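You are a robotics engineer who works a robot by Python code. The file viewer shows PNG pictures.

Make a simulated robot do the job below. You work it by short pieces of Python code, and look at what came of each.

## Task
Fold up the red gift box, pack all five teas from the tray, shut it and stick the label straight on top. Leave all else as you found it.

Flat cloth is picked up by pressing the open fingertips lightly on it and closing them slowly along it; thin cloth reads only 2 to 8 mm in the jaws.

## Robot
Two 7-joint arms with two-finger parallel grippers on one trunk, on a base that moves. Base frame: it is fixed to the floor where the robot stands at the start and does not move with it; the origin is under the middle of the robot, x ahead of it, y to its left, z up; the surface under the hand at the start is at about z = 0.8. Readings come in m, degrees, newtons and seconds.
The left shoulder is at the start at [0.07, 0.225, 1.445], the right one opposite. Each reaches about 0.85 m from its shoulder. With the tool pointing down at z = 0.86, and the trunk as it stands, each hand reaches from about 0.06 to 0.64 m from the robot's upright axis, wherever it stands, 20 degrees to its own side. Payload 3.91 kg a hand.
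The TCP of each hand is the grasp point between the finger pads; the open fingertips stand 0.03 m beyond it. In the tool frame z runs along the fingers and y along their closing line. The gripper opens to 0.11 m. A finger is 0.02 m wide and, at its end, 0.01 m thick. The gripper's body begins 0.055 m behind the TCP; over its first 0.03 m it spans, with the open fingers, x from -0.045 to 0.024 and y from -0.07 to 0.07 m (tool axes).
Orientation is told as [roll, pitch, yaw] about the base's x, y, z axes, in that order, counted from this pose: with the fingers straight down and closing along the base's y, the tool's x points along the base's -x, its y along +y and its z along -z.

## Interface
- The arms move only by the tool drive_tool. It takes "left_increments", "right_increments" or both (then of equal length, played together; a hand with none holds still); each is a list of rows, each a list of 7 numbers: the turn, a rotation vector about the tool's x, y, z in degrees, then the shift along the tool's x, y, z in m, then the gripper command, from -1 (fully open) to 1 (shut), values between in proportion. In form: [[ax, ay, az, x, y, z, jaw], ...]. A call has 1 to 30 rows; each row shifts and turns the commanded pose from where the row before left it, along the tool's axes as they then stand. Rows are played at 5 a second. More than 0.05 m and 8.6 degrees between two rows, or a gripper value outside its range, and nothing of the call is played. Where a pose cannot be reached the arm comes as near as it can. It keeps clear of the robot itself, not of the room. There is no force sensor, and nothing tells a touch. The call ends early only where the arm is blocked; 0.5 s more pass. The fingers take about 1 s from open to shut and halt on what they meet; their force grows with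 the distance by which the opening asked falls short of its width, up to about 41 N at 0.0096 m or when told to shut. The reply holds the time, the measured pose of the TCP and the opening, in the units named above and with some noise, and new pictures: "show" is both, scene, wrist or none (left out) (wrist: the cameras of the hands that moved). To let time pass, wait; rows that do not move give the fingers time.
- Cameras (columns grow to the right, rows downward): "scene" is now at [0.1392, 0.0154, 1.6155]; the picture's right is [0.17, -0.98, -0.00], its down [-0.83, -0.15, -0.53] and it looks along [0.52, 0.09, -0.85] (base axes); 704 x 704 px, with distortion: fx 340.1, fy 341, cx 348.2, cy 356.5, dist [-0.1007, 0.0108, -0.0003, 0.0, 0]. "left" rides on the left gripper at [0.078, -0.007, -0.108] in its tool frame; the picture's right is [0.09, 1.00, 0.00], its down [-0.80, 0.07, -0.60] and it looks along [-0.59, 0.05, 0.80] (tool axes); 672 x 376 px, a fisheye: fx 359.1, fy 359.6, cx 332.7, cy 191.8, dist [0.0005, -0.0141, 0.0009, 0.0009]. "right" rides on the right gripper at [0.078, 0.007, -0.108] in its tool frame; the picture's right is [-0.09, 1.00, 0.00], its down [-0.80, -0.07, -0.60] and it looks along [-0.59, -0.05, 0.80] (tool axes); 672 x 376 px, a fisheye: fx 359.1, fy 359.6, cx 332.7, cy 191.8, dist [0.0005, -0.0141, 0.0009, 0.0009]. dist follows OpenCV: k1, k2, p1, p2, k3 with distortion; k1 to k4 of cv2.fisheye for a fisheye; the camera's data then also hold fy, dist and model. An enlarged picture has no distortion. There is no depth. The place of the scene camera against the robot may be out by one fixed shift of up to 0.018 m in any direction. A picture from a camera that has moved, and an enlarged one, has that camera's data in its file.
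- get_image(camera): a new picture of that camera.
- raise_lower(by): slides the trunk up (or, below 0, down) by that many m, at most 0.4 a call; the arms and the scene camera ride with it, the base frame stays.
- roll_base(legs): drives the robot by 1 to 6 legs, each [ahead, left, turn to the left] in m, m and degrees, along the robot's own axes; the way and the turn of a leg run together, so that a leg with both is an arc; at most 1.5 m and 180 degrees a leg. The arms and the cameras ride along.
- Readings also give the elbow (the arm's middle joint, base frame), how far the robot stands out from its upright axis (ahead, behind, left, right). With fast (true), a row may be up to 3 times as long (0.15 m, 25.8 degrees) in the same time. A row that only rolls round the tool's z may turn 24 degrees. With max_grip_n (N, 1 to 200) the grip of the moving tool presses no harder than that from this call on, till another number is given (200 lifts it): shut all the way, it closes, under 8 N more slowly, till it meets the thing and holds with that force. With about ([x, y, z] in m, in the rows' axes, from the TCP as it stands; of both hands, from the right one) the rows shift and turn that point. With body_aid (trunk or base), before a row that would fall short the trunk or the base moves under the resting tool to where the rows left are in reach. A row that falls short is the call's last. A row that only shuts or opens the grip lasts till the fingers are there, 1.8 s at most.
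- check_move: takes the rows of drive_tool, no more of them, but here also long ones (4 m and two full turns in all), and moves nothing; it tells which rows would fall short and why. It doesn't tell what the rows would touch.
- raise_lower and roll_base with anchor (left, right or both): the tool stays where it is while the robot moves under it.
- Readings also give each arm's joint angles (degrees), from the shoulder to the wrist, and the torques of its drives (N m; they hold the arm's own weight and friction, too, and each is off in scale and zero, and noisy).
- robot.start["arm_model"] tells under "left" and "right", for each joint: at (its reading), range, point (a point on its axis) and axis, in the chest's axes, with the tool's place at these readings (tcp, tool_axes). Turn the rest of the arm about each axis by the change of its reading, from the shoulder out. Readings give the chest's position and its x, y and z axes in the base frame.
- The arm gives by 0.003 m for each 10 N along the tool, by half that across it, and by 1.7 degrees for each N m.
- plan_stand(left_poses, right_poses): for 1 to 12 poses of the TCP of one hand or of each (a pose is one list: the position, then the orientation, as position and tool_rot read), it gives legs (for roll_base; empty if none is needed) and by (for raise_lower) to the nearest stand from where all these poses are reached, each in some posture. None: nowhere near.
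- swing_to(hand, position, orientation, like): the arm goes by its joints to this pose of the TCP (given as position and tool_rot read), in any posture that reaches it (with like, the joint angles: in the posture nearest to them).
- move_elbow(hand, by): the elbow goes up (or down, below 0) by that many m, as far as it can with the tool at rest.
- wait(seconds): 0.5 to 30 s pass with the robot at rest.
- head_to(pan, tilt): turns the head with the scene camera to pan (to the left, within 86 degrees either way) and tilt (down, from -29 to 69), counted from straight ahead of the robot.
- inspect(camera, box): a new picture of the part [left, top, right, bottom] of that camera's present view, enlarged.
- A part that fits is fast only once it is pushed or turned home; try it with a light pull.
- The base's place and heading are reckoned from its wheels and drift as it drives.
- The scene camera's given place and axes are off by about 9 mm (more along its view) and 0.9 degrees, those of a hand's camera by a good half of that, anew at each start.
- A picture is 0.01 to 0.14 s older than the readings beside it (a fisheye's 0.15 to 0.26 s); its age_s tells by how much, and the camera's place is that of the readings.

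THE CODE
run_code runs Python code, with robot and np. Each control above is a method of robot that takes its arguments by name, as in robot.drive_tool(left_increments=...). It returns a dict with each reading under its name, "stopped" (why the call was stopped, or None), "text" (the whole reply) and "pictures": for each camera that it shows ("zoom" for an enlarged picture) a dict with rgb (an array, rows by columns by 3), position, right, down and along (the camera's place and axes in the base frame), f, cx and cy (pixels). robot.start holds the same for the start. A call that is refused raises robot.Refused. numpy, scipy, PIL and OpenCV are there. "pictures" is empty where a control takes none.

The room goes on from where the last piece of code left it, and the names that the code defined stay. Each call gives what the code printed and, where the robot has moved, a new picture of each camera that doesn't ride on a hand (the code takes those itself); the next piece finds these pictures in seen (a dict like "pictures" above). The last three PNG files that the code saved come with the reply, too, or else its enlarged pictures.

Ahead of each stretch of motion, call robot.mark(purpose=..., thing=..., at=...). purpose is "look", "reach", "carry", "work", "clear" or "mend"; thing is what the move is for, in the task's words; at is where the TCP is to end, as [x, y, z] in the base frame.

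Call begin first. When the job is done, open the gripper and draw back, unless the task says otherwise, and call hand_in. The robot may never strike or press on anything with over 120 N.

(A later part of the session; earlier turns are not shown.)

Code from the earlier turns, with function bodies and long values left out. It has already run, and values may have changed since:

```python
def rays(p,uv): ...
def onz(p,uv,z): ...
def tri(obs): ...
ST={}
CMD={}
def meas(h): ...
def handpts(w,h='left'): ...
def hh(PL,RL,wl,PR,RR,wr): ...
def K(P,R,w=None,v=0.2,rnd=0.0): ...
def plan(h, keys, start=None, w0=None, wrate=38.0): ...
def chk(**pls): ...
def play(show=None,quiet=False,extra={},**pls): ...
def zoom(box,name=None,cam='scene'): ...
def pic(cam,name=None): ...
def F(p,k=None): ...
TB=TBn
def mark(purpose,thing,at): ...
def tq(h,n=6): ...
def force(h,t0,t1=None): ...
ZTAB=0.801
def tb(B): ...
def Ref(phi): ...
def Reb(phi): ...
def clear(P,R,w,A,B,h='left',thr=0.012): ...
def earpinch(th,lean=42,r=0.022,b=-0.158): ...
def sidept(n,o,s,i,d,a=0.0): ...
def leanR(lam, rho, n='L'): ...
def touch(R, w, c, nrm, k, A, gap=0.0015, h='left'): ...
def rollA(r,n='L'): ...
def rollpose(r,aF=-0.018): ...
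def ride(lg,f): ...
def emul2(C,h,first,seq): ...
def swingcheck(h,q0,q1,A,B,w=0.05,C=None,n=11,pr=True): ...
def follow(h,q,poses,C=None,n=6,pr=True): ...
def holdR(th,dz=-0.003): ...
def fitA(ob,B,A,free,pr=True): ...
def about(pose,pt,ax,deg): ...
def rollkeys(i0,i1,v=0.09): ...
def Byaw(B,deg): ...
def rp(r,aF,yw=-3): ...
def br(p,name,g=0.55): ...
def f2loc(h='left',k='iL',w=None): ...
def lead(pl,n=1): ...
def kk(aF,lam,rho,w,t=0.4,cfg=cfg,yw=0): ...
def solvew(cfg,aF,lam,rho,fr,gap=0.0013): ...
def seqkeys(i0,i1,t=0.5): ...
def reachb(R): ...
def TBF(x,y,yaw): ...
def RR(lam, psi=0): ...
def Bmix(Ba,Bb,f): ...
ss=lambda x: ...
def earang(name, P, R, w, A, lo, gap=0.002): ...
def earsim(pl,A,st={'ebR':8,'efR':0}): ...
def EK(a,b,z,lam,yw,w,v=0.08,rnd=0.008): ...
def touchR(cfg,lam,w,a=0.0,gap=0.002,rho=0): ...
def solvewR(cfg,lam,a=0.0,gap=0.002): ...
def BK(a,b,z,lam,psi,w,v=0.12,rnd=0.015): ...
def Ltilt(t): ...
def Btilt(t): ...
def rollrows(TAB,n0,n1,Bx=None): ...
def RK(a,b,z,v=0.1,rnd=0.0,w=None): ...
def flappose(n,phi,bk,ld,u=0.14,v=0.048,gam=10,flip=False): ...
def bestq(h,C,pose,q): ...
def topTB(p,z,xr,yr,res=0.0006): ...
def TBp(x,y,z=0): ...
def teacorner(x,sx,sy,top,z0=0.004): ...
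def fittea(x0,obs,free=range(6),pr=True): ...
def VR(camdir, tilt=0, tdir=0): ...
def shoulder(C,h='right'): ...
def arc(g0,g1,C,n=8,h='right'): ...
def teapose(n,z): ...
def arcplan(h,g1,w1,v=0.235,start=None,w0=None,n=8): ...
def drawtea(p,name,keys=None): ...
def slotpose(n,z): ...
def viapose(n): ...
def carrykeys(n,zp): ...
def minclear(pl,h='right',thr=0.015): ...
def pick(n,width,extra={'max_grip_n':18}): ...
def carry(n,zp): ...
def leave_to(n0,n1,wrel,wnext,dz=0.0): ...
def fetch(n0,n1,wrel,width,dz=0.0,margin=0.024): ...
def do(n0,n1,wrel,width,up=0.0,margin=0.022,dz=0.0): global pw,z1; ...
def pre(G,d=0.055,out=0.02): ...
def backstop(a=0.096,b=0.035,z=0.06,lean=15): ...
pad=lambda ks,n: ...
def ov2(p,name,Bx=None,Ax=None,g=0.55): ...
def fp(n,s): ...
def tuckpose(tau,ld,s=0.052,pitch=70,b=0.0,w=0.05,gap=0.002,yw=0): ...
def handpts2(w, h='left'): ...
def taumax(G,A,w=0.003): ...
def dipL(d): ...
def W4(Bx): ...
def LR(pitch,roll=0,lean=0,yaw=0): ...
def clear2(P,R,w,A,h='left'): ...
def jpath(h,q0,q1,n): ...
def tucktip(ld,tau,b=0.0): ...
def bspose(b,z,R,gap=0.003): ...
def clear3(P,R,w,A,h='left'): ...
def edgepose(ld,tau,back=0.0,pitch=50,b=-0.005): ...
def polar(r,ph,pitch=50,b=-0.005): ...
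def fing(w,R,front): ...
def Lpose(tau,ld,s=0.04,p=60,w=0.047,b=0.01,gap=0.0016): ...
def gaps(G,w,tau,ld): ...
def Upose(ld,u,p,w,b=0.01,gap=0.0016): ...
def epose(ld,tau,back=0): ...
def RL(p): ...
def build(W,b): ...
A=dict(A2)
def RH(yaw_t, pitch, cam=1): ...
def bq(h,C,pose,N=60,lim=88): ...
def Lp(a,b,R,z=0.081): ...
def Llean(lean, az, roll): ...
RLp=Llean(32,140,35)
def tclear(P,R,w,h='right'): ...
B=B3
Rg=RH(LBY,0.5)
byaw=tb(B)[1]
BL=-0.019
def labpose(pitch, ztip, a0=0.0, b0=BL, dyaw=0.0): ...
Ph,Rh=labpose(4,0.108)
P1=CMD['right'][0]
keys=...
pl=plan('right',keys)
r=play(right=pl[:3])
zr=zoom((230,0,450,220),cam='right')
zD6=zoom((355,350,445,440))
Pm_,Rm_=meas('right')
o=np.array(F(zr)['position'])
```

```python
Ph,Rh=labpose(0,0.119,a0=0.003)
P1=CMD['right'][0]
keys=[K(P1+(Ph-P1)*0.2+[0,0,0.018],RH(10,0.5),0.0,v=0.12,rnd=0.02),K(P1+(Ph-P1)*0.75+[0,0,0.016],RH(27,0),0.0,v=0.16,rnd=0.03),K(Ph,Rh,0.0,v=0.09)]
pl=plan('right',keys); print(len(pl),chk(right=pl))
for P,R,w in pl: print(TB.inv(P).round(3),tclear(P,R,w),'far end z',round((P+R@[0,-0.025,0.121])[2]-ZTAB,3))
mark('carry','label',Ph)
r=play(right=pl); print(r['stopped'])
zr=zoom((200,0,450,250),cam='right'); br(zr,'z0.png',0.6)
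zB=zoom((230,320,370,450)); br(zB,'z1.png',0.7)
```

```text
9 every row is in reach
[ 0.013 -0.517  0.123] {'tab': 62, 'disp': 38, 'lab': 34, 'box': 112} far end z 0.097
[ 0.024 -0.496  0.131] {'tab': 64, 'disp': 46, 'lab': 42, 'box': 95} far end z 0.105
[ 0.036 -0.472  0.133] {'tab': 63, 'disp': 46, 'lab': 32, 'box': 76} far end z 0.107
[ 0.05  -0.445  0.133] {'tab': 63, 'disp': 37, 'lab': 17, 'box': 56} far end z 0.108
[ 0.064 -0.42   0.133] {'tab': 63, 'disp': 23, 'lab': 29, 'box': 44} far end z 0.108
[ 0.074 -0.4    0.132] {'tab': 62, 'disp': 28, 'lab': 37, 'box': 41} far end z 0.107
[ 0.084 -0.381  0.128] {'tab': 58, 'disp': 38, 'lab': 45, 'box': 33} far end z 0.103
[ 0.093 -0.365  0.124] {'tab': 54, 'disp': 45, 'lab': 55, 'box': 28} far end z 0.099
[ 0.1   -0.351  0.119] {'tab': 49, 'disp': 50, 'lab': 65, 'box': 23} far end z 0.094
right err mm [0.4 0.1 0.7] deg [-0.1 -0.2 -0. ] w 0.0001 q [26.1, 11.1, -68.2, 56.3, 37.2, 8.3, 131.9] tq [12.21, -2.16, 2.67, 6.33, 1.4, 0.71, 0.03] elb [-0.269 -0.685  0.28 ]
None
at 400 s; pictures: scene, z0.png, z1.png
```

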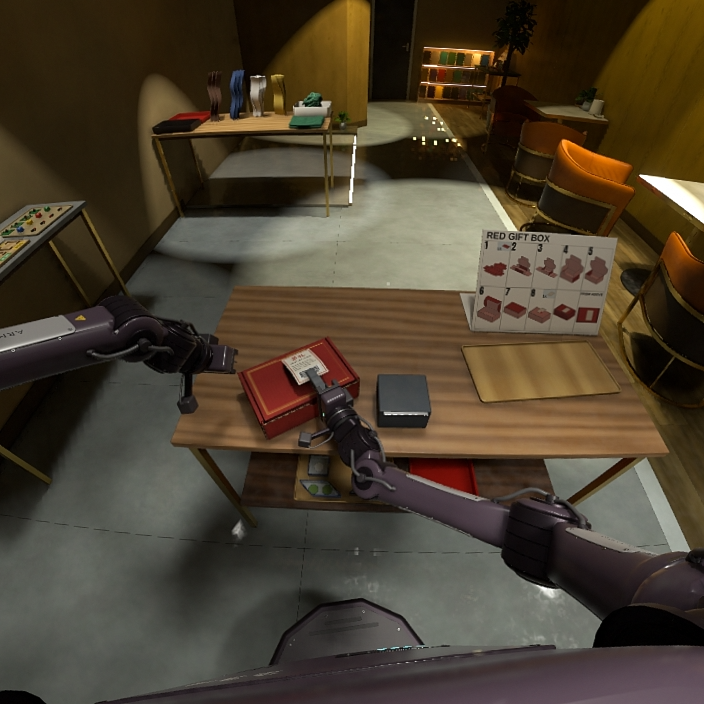

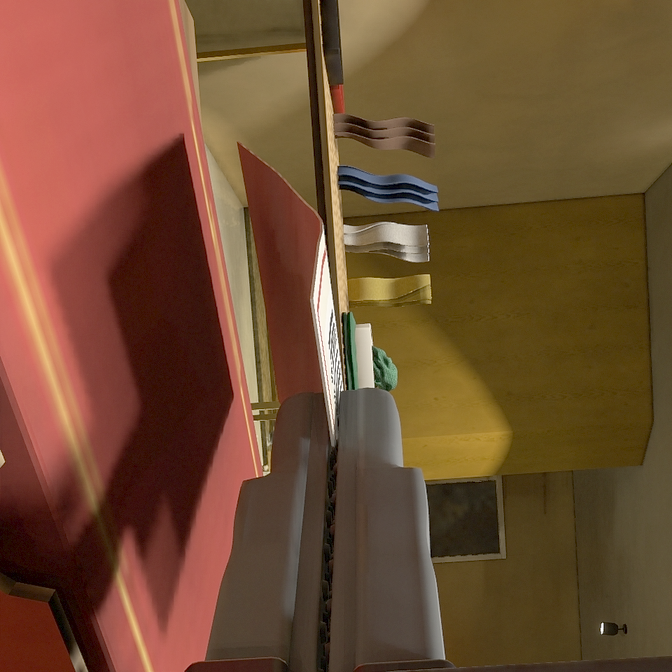

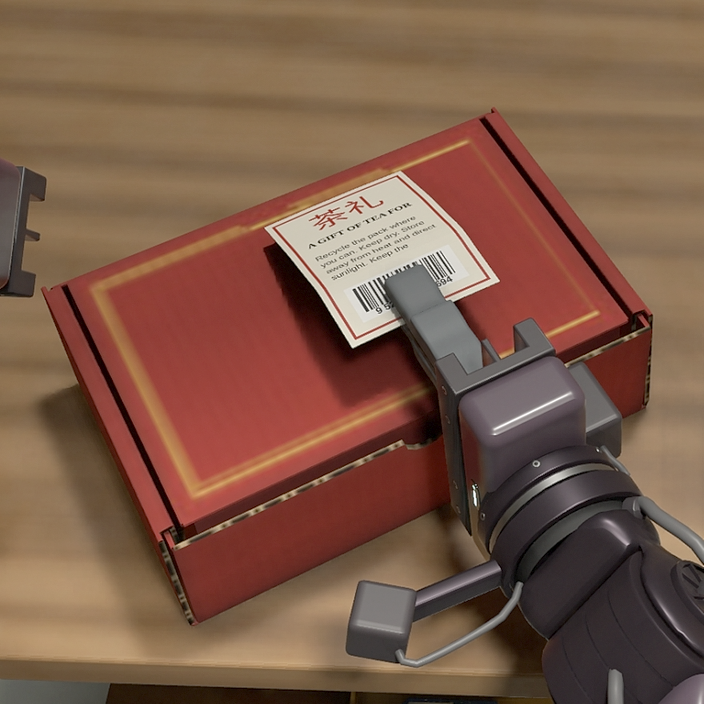

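```python
zL=zoom((272,338,342,398)); br(zL,'z0.png',0.7)
Pm_,Rm_=meas('right'); print('tcp',B.inv(Pm_).round(4))
X,e=tri([(F(zr),(238,142)),(F(zB),(265,227))]); print('farL',B.inv(X).round(4),np.round(e,4)); zf=X[2]
X,e=tri([(F(zr),(309,300)),(F(zB),(352,348))]); print('nearL',B.inv(X).round(4),np.round(e,4))
f=B.inv(onz(F(zB),[(265,227),(401,170)],zf)); n=B.inv(onz(F(zB),[(352,348),(499,280)],Pm_[2])); print(f.round(4),n.round(4))
ang=lambda d:np.degrees(np.arctan2(d[0],-d[1]))
print('yaw far edge',ang(f[1]-f[0]),'near edge',ang(n[1]-n[0]),'axis',np.degrees(np.arctan2(*(f.mean(0)-n.mean(0))[[1,0]])))
l=B.inv(onz(F(zB),[(67,287),(478,120),(629,321),(184,527)],ZTAB+0.0805)); print(l.round(4),ang(l[1]-l[0]),ang(l[2]-l[3]))
```

```text
tcp [-0.0651 -0.019   0.1197]
farL [0.0544 0.0182 0.0955] [0.0004 0.0004]
nearL [-0.0539  0.0176  0.1191] [0.001 0.001]
[[ 0.0544  0.0186  0.0955]
 [ 0.0552 -0.0571  0.0955]] [[-0.054   0.0186  0.1197]
 [-0.0525 -0.0574  0.1197]]
yaw far edge 0.6102720014165471 near edge 1.0599457259160143 axis 0.07426561016504488
[[ 0.0805  0.1153  0.0805]
 [ 0.0808 -0.1145  0.0805]
 [-0.0782 -0.1137  0.0805]
 [-0.0773  0.1153  0.0805]] 0.0677777197134019 -0.23247028629943078
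at 400 s; pictures: z0.png
```

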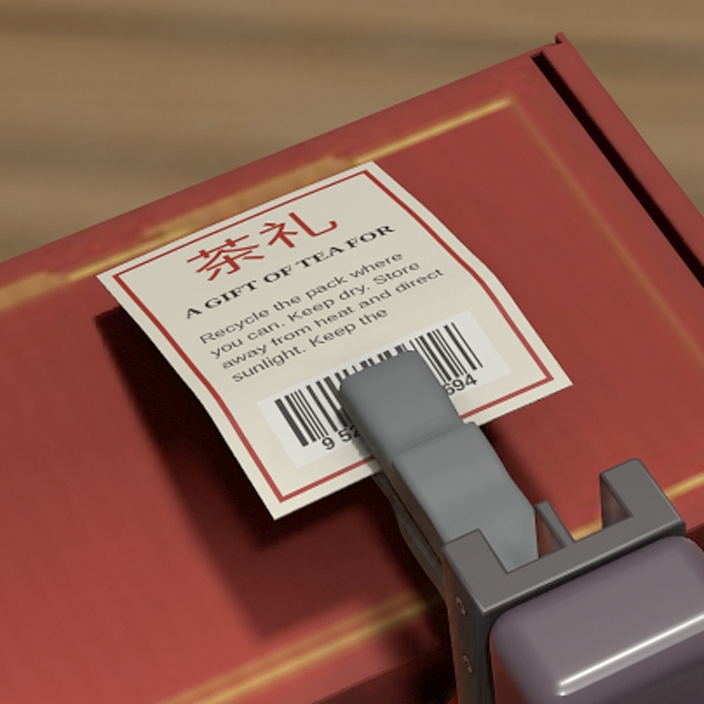

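```python
ZL=0.0812
def Ldab(a,b,z,R=None):
    R=RLp if R is None else R; f=handpts(0.0,'left')['fing']@R.T; lo=f[f[:,2]<f[:,2].min()+0.0015].mean(0); lo[2]=f[:,2].min()
    return B.pose(np.array([a,b,z])-lo,R)
R1=RH(byaw-0.3,0.5); k1=K(B.p([-0.0622,BL,0.105]),R1,0.0,v=0.03,rnd=0.003)
Pf,Rf=labpose(8,0.0945,a0=0.0012,dyaw=-0.3); k2=K(Pf,Rf,0.0,v=0.02); print(B.inv(Pf).round(4))
plR=plan('right',[k1,k2],wrate=12)
Lh=Ldab(0.038,BL,ZL+0.022)
plL=plan('left',[K(Lh[0]+B.R@[-0.005,0.03,0.04],Lh[1],0.0,v=0.18,rnd=0.025),K(*Lh,0.0,v=0.08)])
print(len(plR),len(plL),chk(left=plL,right=plR))
n=max(len(plR),len(plL)); e=lambda p,i:p[min(i,len(p)-1)]
print([round(hh(*e(plL,i),*e(plR,i)),3) for i in range(n)], round(hh(*Ldab(0.038,BL,ZL-0.003),0,Pf,Rf,0.008),3))
print(tclear(Pf,Rf,0.0),minclear(plL,'left',0.03),minclear(plR,'right',0.02))
print(follow('left',np.array(ST['left_joint angles']),[Lh,Ldab(0.038,BL,ZL),Ldab(-0.04,BL,ZL)]))
```

```text
[-0.0666 -0.0186  0.0987]
6 8 every row is in reach
[np.float64(0.115), np.float64(0.093), np.float64(0.078), np.float64(0.071), np.float64(0.068), np.float64(0.062), np.float64(0.052), np.float64(0.046)] 0.035
{'tab': 37, 'disp': 51, 'lab': 64, 'box': 3} {'fing:lid': 23.5} {'fing:lid': 3.8, 'fing:tuck': 5.3, 'fing:front': 7.6}
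    -> [  79.    5. -115.   43.  -35.   -4.  122.] e 0.000 m 28 [-0.19 -0.17  0.48]
    -> [  76.    3. -116.   38.  -33.   -3.  121.] e 0.000 m 26 [-0.2  -0.18  0.46]
    -> [  78.   11. -114.   63.  -35.  -18.  129.] e 0.000 m 33 [-0.2  -0.14  0.48]
[  78.3822   10.916  -114.3521   62.9135  -35.2201  -17.86    129.1028]
at 400 s; pictures: scene
```

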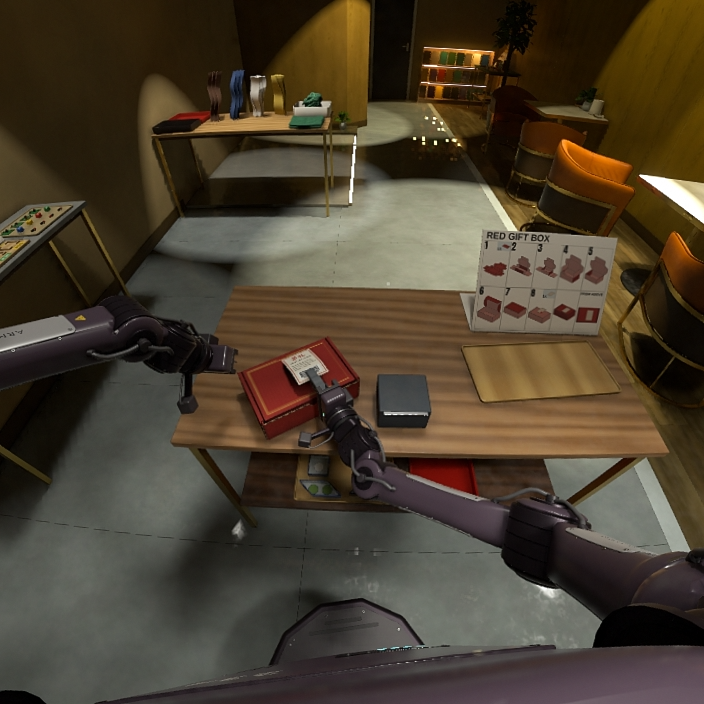

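```python
mark('carry','label',Pf)
t0R=tq('right')
r=play(right=plR); print(r['stopped'],force('right',t0R).round(1))
zr=zoom((200,0,450,250),cam='right'); br(zr,'z0.png',0.6)
zB=zoom((230,320,370,450)); br(zB,'z1.png',0.7)
```

```text
right err mm [-0.7  0.1 -0.9] deg [-0.1  0.2  0.2] w 0.0001 q [26.2, 12.9, -67.7, 59.5, 30.9, 0.7, 130.9] tq [12.72, -1.95, 2.53, 6.37, 1.36, 0.72, 0.04] elb [-0.264 -0.695  0.282]
None [ 0.6 -0.   0. ]
at 401 s; pictures: scene, z0.png, z1.png
```

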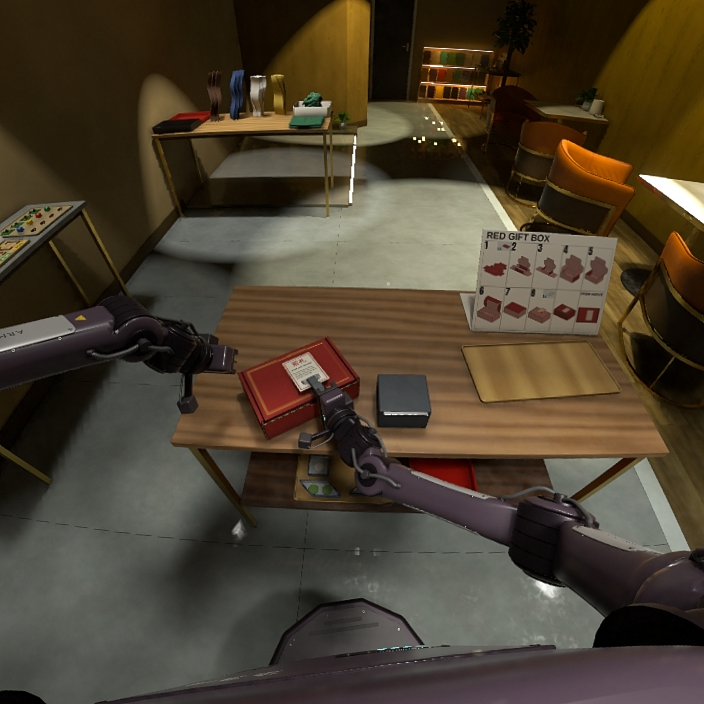

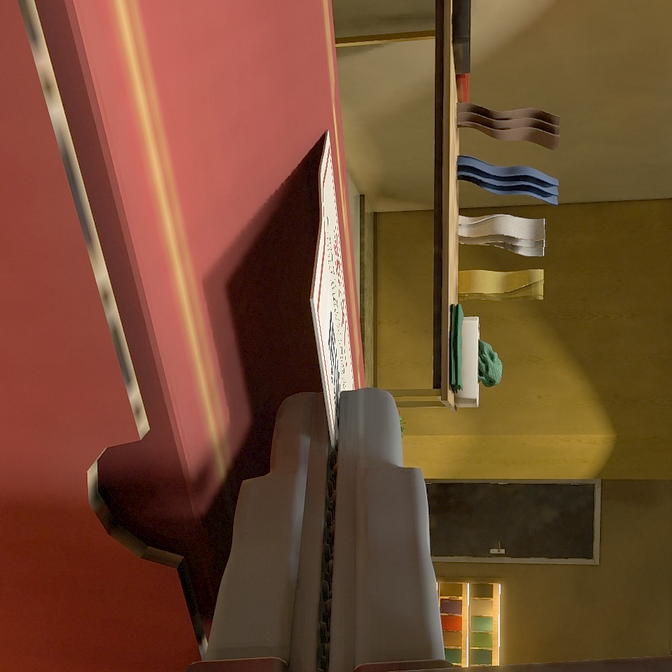

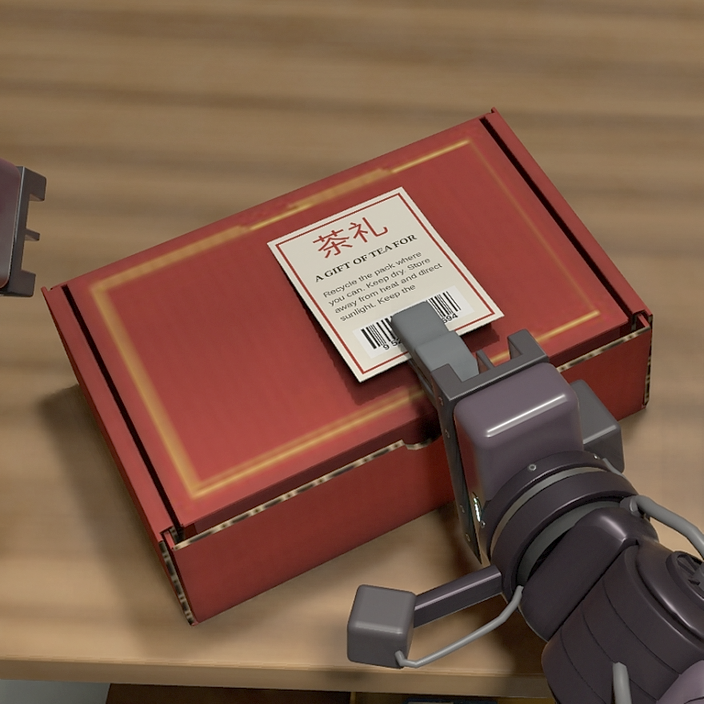

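```python
X,e_=tri([(F(zr),(328,131)),(F(zB),(267,243))]); print('farL',B.inv(X).round(4),np.round(e_,4))
f=B.inv(onz(F(zB),[(267,243),(402,187)],ZTAB+0.0815)); n=B.inv(onz(F(zB),[(360,382),(503,314)],ZTAB+0.0965)); print(f.round(4),n.round(4))
yaws=[ang(f[1]-f[0]),ang(n[1]-n[0]),np.degrees(np.arctan2(*(f.mean(0)-n.mean(0))[[1,0]]))]; print(yaws)
if max(np.abs(yaws))<1.5:
    Lh=Ldab(0.038,BL,ZL+0.016); Ld=Ldab(0.038,BL,ZL-0.002)
    plL=plan('left',[K(Lh[0]+B.R@[-0.005,0.03,0.04],Lh[1],0.0,v=0.18,rnd=0.025),K(*Lh,0.0,v=0.08),K(*Ld,0.0,v=0.022)])
    print(len(plL),chk(left=plL))
    mark('reach','label, to press its far end on the lid',Ld[0])
    i0=len(plL)-4
    r=play(left=plL[:i0]); t0L=tq('left'); print(r['stopped'],B.inv(meas('left')[0]).round(4))
    zr=zoom((200,0,450,250),cam='right'); br(zr,'z0.png',0.6)
    pl_=pic('left'); br(pl_,'r0.png',0.6)
```

```text
farL [0.0592 0.0171 0.0781] [0.001 0.001]
[[ 0.0563  0.0189  0.0815]
 [ 0.0565 -0.057   0.0815]] [[-0.0564  0.0184  0.0965]
 [-0.0546 -0.0574  0.0965]]
[np.float64(0.0994562725765034), np.float64(1.3083355997895014), np.float64(0.21650557774029708)]
12 every row is in reach
left err mm [ 0.9 -1.2  1.5] deg [ 0.3  0.1 -0.1] w 0.0002 q [78.0, 5.5, -113.5, 42.9, -35.3, -5.2, 120.9] tq [25.63, -1.86, 3.76, -1.56, 0.87, -0.37, -0.04] elb [-0.196 -0.165  0.476]
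None [ 0.0334 -0.0149  0.1282]
at 403 s; pictures: scene, z0.png, r0.png
```

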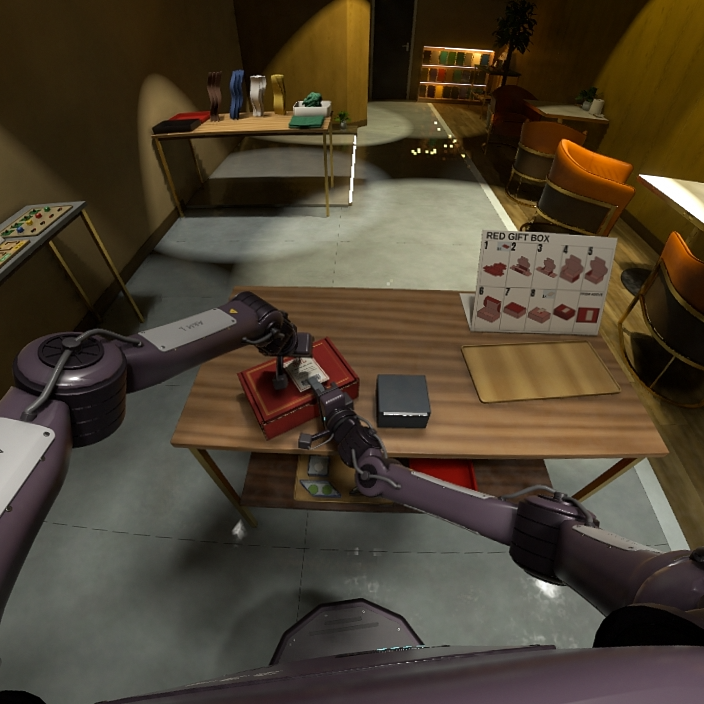

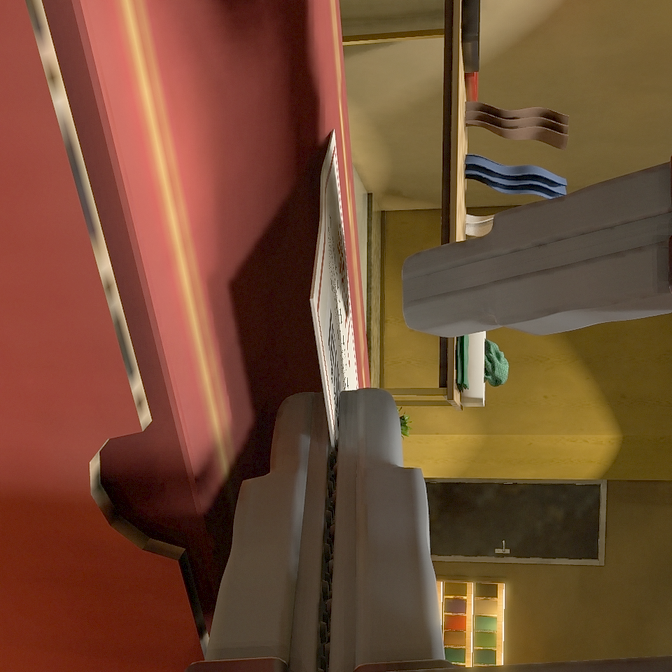

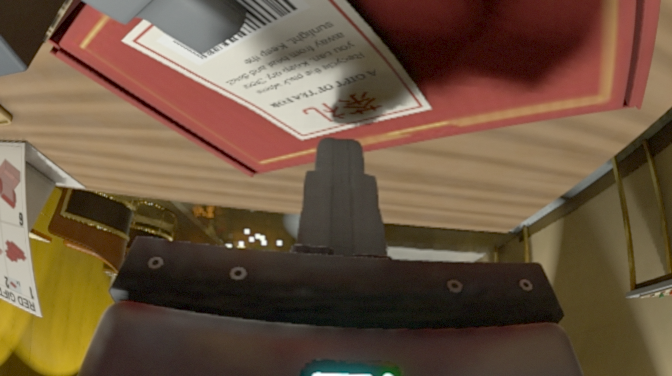

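```python
mark('work','label, pressed onto the lid',Ld[0])
r=play(left=plL[i0:]); print(r['stopped'],'F',force('left',t0L).round(1),B.inv(meas('left')[0]).round(4))
zr=zoom((200,0,450,250),cam='right'); br(zr,'z0.png',0.6)
zB=zoom((230,320,370,450)); br(zB,'z1.png',0.7)
pl_=pic('left'); br(pl_,'r0.png',0.6)
```

```text
left err mm [ 0.2 -0.8  1.8] deg [ 0.1  0.  -0.2] w 0.0002 q [75.6, 3.8, -113.7, 39.0, -33.8, -4.4, 119.5] tq [24.18, -1.75, 3.36, -1.55, 0.75, -0.36, -0.06] elb [-0.2   -0.176  0.464]
None F [ 1.4 -0.7 -3.3] [ 0.0328 -0.0143  0.1122]
at 405 s; pictures: scene, z0.png, z1.png, r0.png
```

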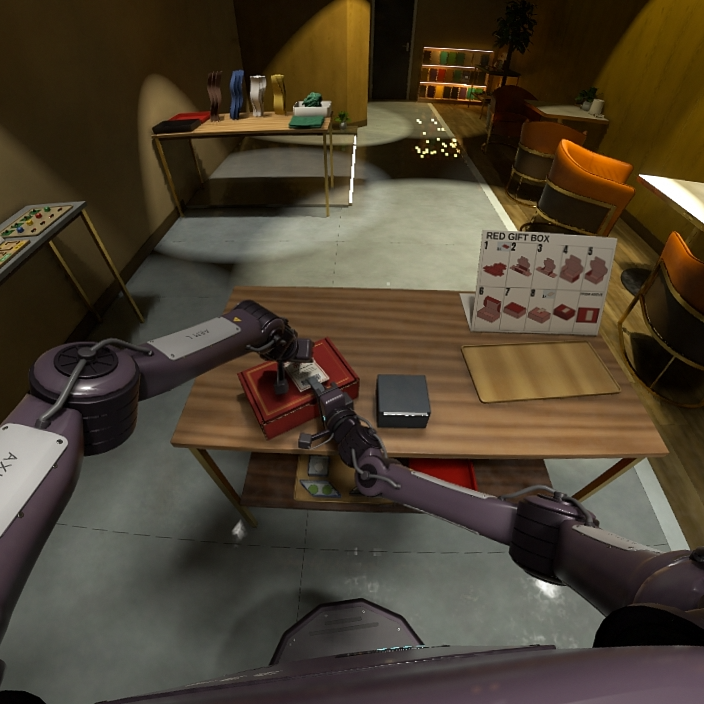

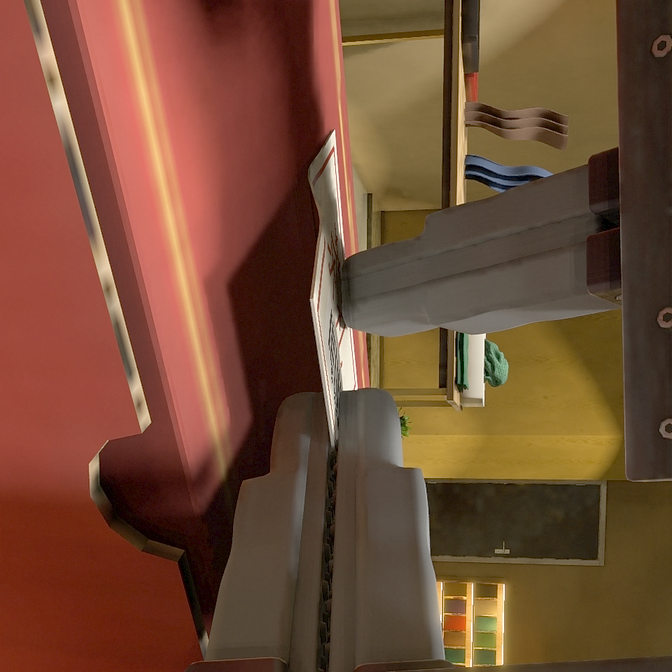

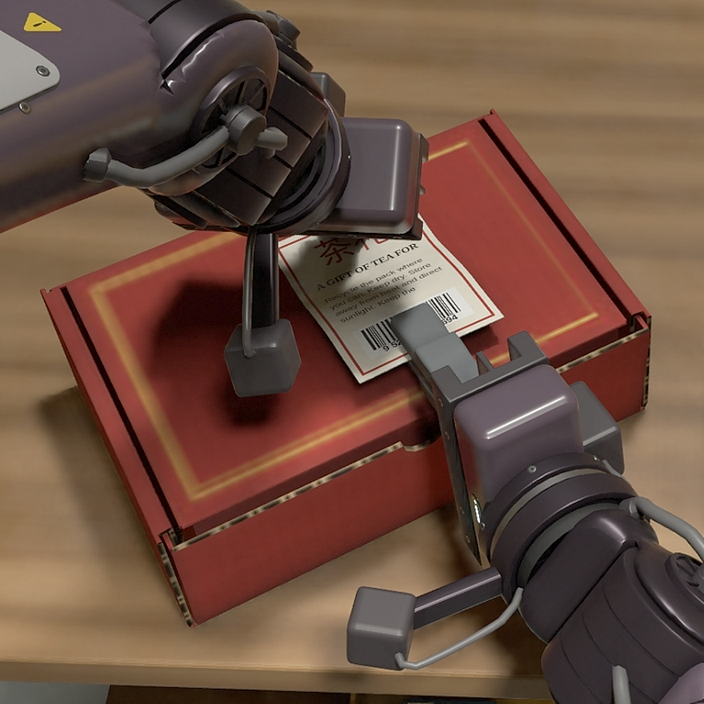

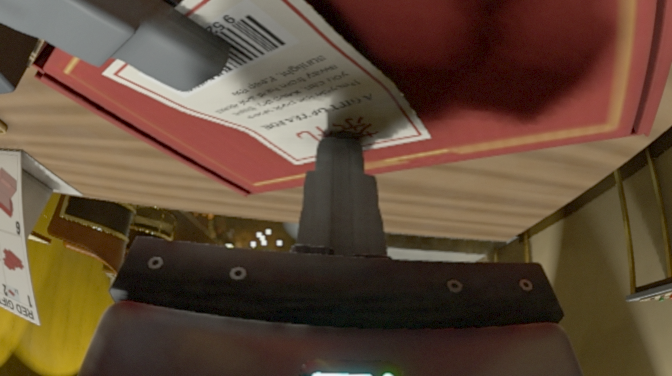

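```python
Ld2=(Ld[0]+[0,0,-0.0015],Ld[1])
Pf2=Pf+[0,0,0.0048]
plR=[(Pf+[0,0,0.001],Rf,0.009),(Pf+[0,0,0.002],Rf,0.009),(Pf+[0,0,0.0035],Rf,0.009),(Pf2,Rf,0.009),(Pf2,Rf,0.009)]
Pout=Pf2+B.R@np.array([-0.036,0,0.0])
plR+=plan('right',[K(Pout,Rf,0.009,v=0.04)],start=(Pf2,Rf),w0=0.009)
print(minclear(plR,'right',0.02),[tclear(*p) for p in plR[-1:]])
mark('clear','label',Pout)
r=play(left=[(Ld2[0],Ld2[1],0.0)],right=plR); print(r['stopped'],'F',force('left',t0L).round(1),force('right',t0R).round(1))
zr=zoom((200,0,450,250),cam='right'); br(zr,'z0.png',0.6)
zB=zoom((230,320,370,450)); br(zB,'z1.png',0.7)
pl_=pic('left'); br(pl_,'r0.png',0.6)
```

```text
{'fing:front': 4.1, 'fing:lid': 0.4, 'fing:tuck': 2.1} [{'tab': 42, 'disp': 50, 'lab': 56, 'box': 4}]
left err mm [ 0.1 -0.9  3.2] deg [ 0.2 -0.1  0.1] w 0.0002 q [75.5, 3.6, -113.7, 38.5, -33.8, -4.4, 119.5] tq [23.11, -1.82, 3.1, -0.49, 0.59, 0.17, 0.04] elb [-0.199 -0.18   0.464]
right err mm [ 0.1 -0.5 -0.5] deg [-0.1  0.1  0.1] w 0.0085 q [22.9, 19.2, -69.9, 69.5, 33.9, -2.3, 130.0] tq [10.85, -1.19, 3.07, 6.16, 1.48, 0.95, 0.09] elb [-0.28  -0.729  0.282]
None F [-1.7  0.2 -2.8] [-4.2 -2.   1.2]
at 407 s; pictures: scene, z0.png, z1.png, r0.png
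```

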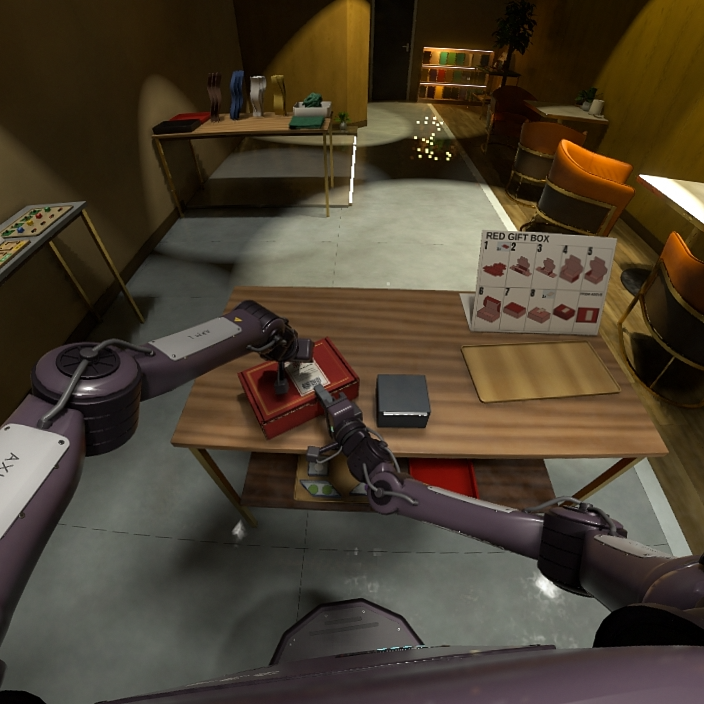

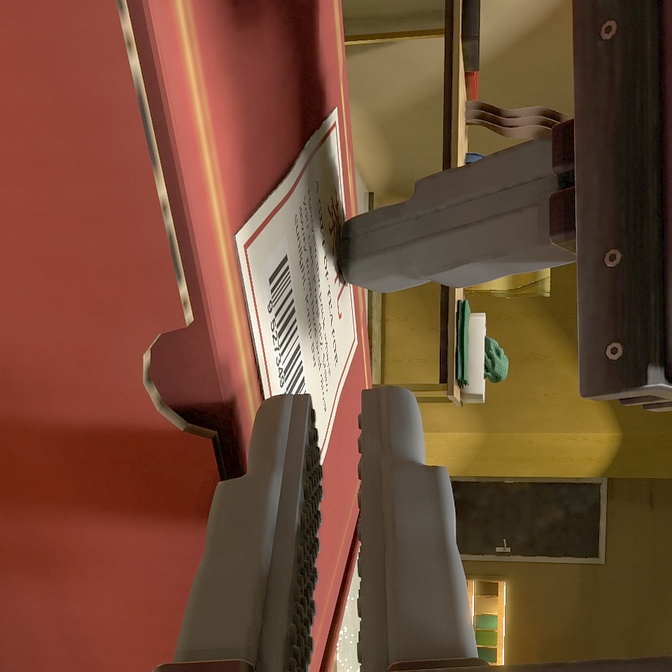

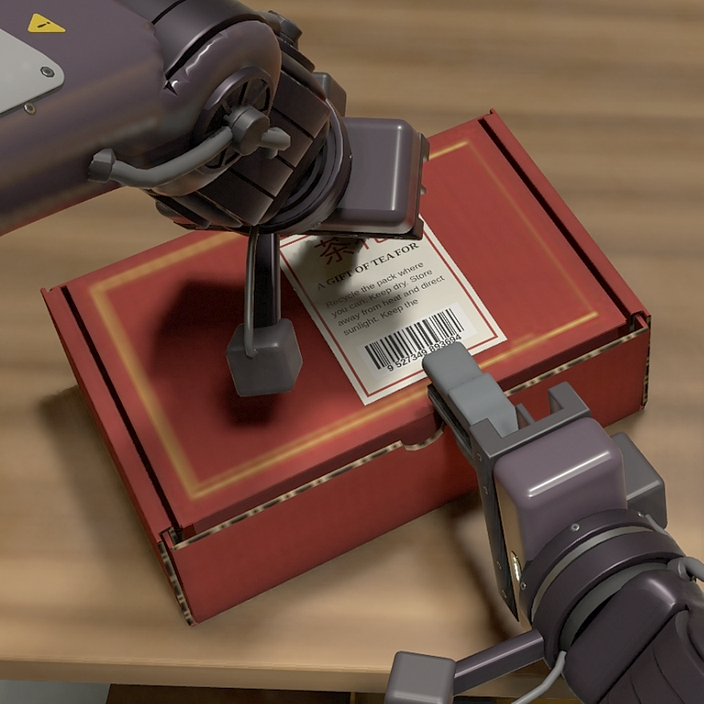

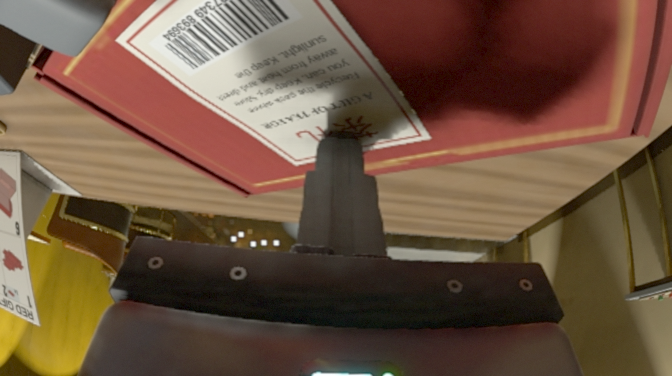

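```python
Rr=RH(byaw-6,6); Pr=B.p([-0.215,-0.035,0.135])
plR=plan('right',[K(Pout+B.R@np.array([-0.035,0,0.012]),Rf,0.02,v=0.12,rnd=0.015),K(Pr,Rr,0.11,v=0.12)])
def dab(a,z,afrom):
    return [K(*Ldab(afrom-0.004,BL,ZL+0.008),0.0,v=0.035,rnd=0.004),K(*Ldab(a+0.002,BL,ZL+0.008),0.0,v=0.08,rnd=0.004),K(*Ldab(a,BL,z),0.0,v=0.022),K(*Ldab(a,BL,z),0.0)|{'t':0.5}]
pl1=[(Ld2[0],Ld2[1],0.0)]*2+plan('left',dab(0.0,ZL-0.0042,0.038))
n=max(len(plR),len(pl1)); print(len(plR),len(pl1),chk(left=pl1,right=plR))
print([round(float(hh(*e(pl1,i),*e(plR,i))),3) for i in range(n)],round(hh(*Ldab(-0.038,BL,ZL),0,Pr,Rr,0.11),3))
print([tclear(*p) for p in plR]); print(clear(*B.ipose(*Ldab(-0.038,BL,ZL-0.005)),0.0,A,B,'left',0.04))
```

```text
5 12 every row is in reach
[0.052, 0.062, 0.075, 0.084, 0.088, 0.075, 0.071, 0.07, 0.069, 0.069, 0.069, 0.069] 0.032
[{'tab': 49, 'disp': 50, 'lab': 56, 'box': 11}, {'tab': 56, 'disp': 54, 'lab': 54, 'box': 32}, {'tab': 62, 'disp': 66, 'lab': 54, 'box': 54}, {'tab': 72, 'disp': 73, 'lab': 62, 'box': 77}, {'tab': 66, 'disp': 67, 'lab': 74, 'box': 100}]
{'fing:front': 36.2, 'fing:lid': 0.0, 'fing:tuck': 28.2}
at 407 s; pictures: scene
```

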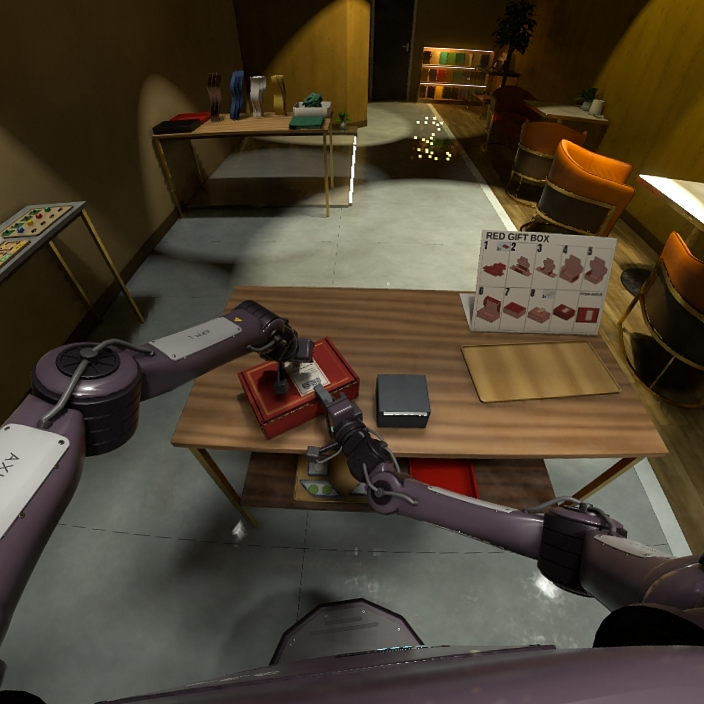

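```python
Rr=RH(byaw-10,6); Pr=B.p([-0.25,-0.05,0.135])
plR=plan('right',[K(Pout+B.R@np.array([-0.035,0,0.012]),Rf,0.02,v=0.12,rnd=0.015),K(Pr,Rr,0.11,v=0.13)])
c=chk(left=pl1,right=plR); print(c,round(hh(*Ldab(-0.038,BL,ZL),0,Pr,Rr,0.11),3),[min(tclear(*p).values()) for p in plR])
assert 'every row' in c
mark('work','label, pressed onto the lid',pl1[-1][0])
r=play(left=pl1,right=plR); print(r['stopped'],'F',force('left',t0L).round(1),B.inv(meas('left')[0]).round(4))
zr=zoom((200,0,400,200),cam='right'); br(zr,'z0.png',0.6)
zB=zoom((230,320,370,450)); br(zB,'z1.png',0.7)
pl_=pic('left'); br(pl_,'r0.png',0.6)
```

```text
every row is in reach 0.07 [9, 28, 48, 57, 63, 60, 56]
left err mm [ 1.9 -1.1  1.1] deg [ 0.2 -0.2 -0. ] w 0.0002 q [77.2, 8.1, -114.3, 52.1, -33.9, -11.7, 124.4] tq [21.69, -1.88, 3.77, -0.13, 0.46, 0.31, 0.01] elb [-0.203 -0.152  0.472]
right err mm [-0.4 -0.6  0.7] deg [-0.1 -0.1 -0. ] w 0.1101 q [5.9, 36.1, -71.3, 96.7, 54.3, -5.5, 120.7] tq [6.16, 1.05, 2.52, 6.86, 1.17, 0.88, 0.03] elb [-0.353 -0.824  0.296]
None F [-2.2 -0.3 -4.2] [-0.0035 -0.015   0.1093]
at 410 s; pictures: scene, z0.png, z1.png, r0.png
```

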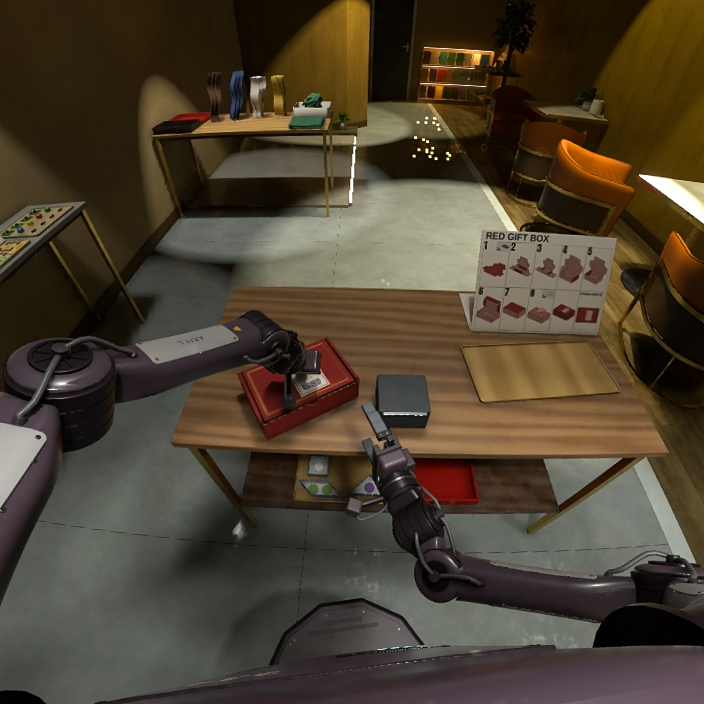

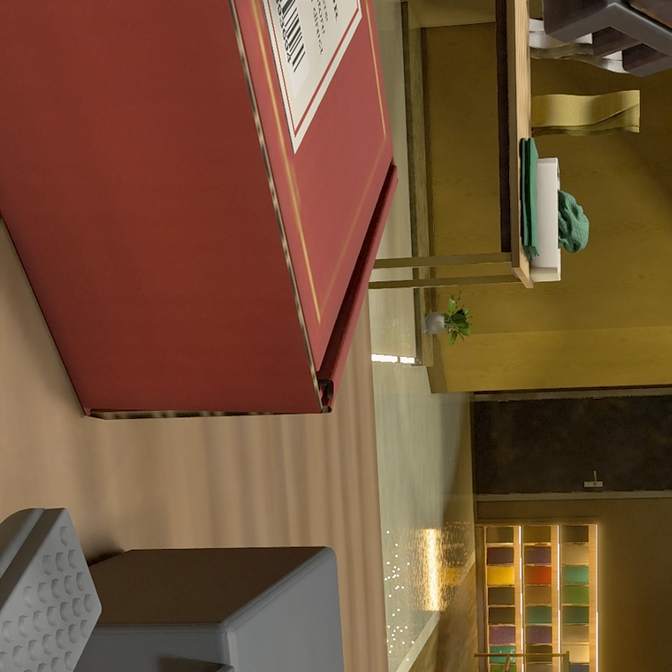

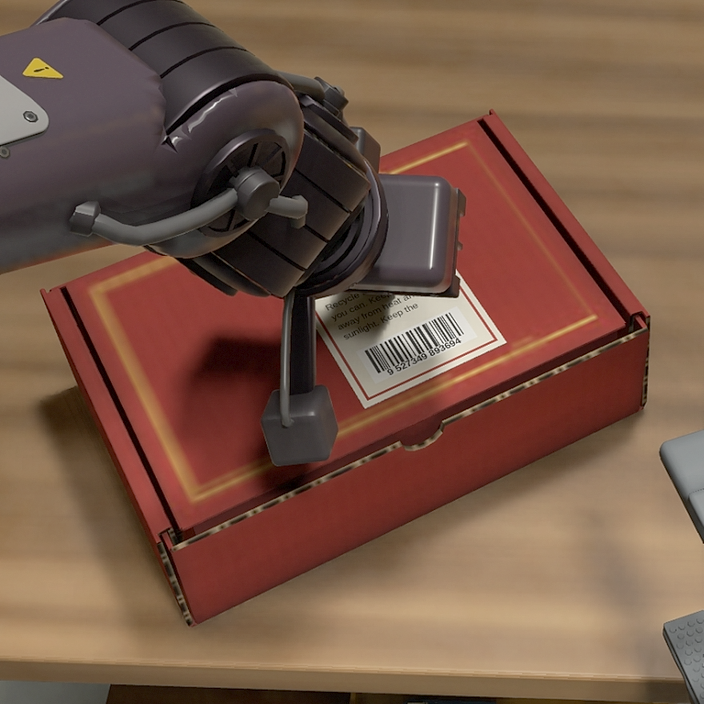

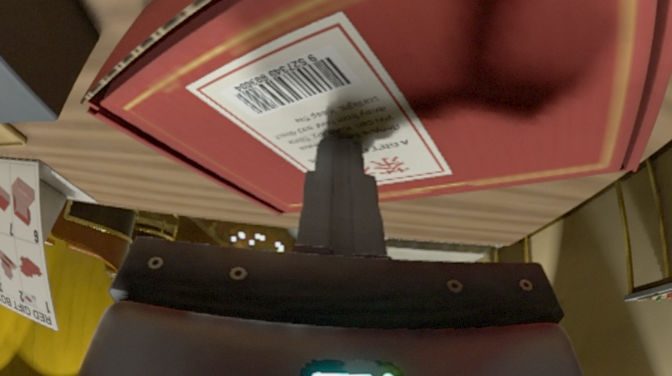

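```python
tm=tq('left'); z0=B.inv(meas('left')[0])[2]
Pd=Ldab(0.0,BL,ZL-0.0058)
r=play(left=[(Pd[0],Pd[1],0.0)]*3); print(r['stopped'],'dF',force('left',tm).round(1),'F',force('left',t0L).round(1),'dz',round(B.inv(meas('left')[0])[2]-z0,4))
zB=zoom((230,320,370,450)); br(zB,'z1.png',0.7)
zr=zoom((200,0,400,200),cam='right'); br(zr,'z0.png',0.6)
```

```text
left err mm [ 1.1 -0.4  2.6] deg [ 0.2 -0.2 -0. ] w 0.0002 q [77.0, 8.0, -114.3, 51.9, -33.7, -11.6, 124.2] tq [21.61, -1.41, 3.6, 0.05, 0.34, 0.38, 0.02] elb [-0.2   -0.155  0.47 ]
None dF [-1.4  1.3  1. ] F [-3.6  1.  -3.1] dz -0.0001
at 411 s; pictures: scene, z1.png, z0.png
```

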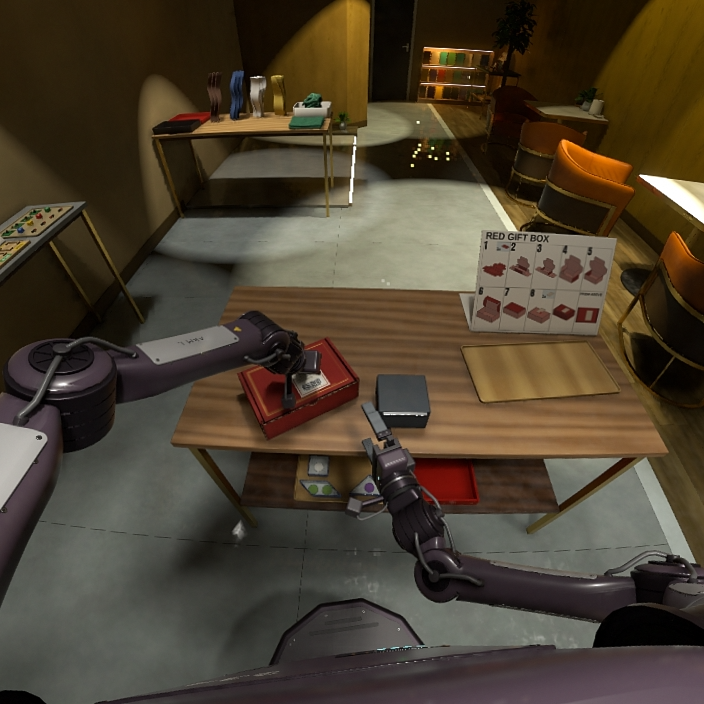

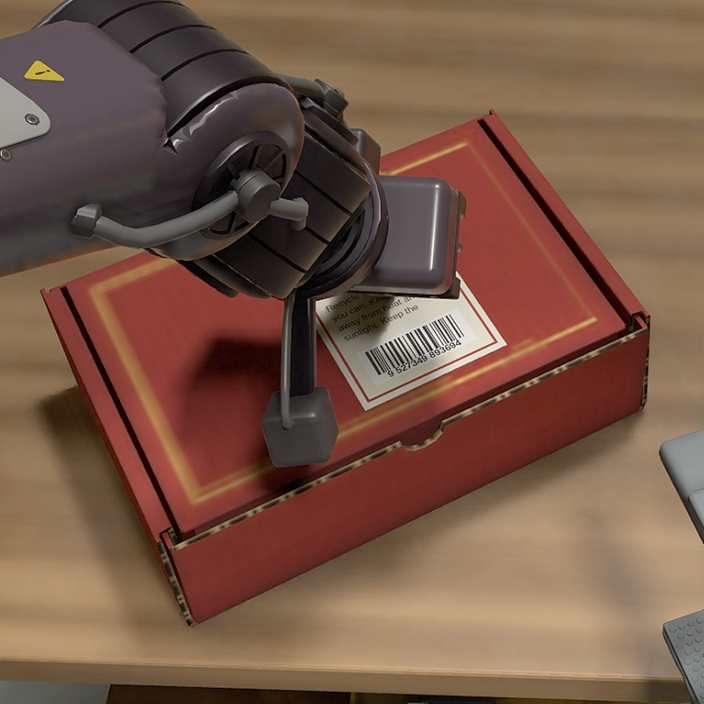

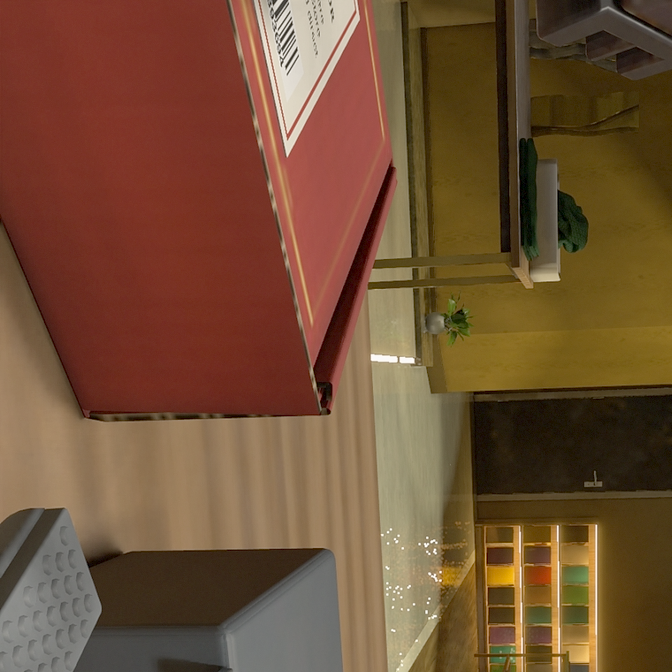

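```python
def dab(a,z,afrom):
    return [K(*Ldab(afrom-0.003,BL,ZL+0.006),0.0,v=0.035,rnd=0.004),K(*Ldab(a+0.002,BL,ZL+0.006),0.0,v=0.08,rnd=0.004),K(*Ldab(a,BL,z),0.0,v=0.022),K(*Ldab(a,BL,z),0.0)|{'t':0.6}]
pl2=plan('left',dab(-0.038,ZL-0.0082,0.0)); print(len(pl2),chk(left=pl2))
mark('work','label, pressed onto the lid',pl2[-1][0])
r=play(left=pl2); print(r['stopped'],'F',force('left',t0L).round(1),B.inv(meas('left')[0]).round(4))
zB=zoom((230,320,370,450)); br(zB,'z1.png',0.7)
zr=zoom((200,0,400,200),cam='right'); br(zr,'z0.png',0.6)
pl_=pic('left'); br(pl_,'r0.png',0.6)
```

```text
11 every row is in reach
left err mm [ 2.  -1.9  4.2] deg [ 0.1 -0.2 -0.1] w 0.0002 q [78.2, 10.4, -114.6, 62.0, -34.8, -17.6, 128.8] tq [20.07, -2.0, 3.82, -0.31, 0.5, 0.24, 0.0] elb [-0.201 -0.14   0.474]
None F [-0.3 -2.2 -8.1] [-0.0416 -0.0158  0.1084]
at 413 s; pictures: scene, z1.png, z0.png, r0.png
```

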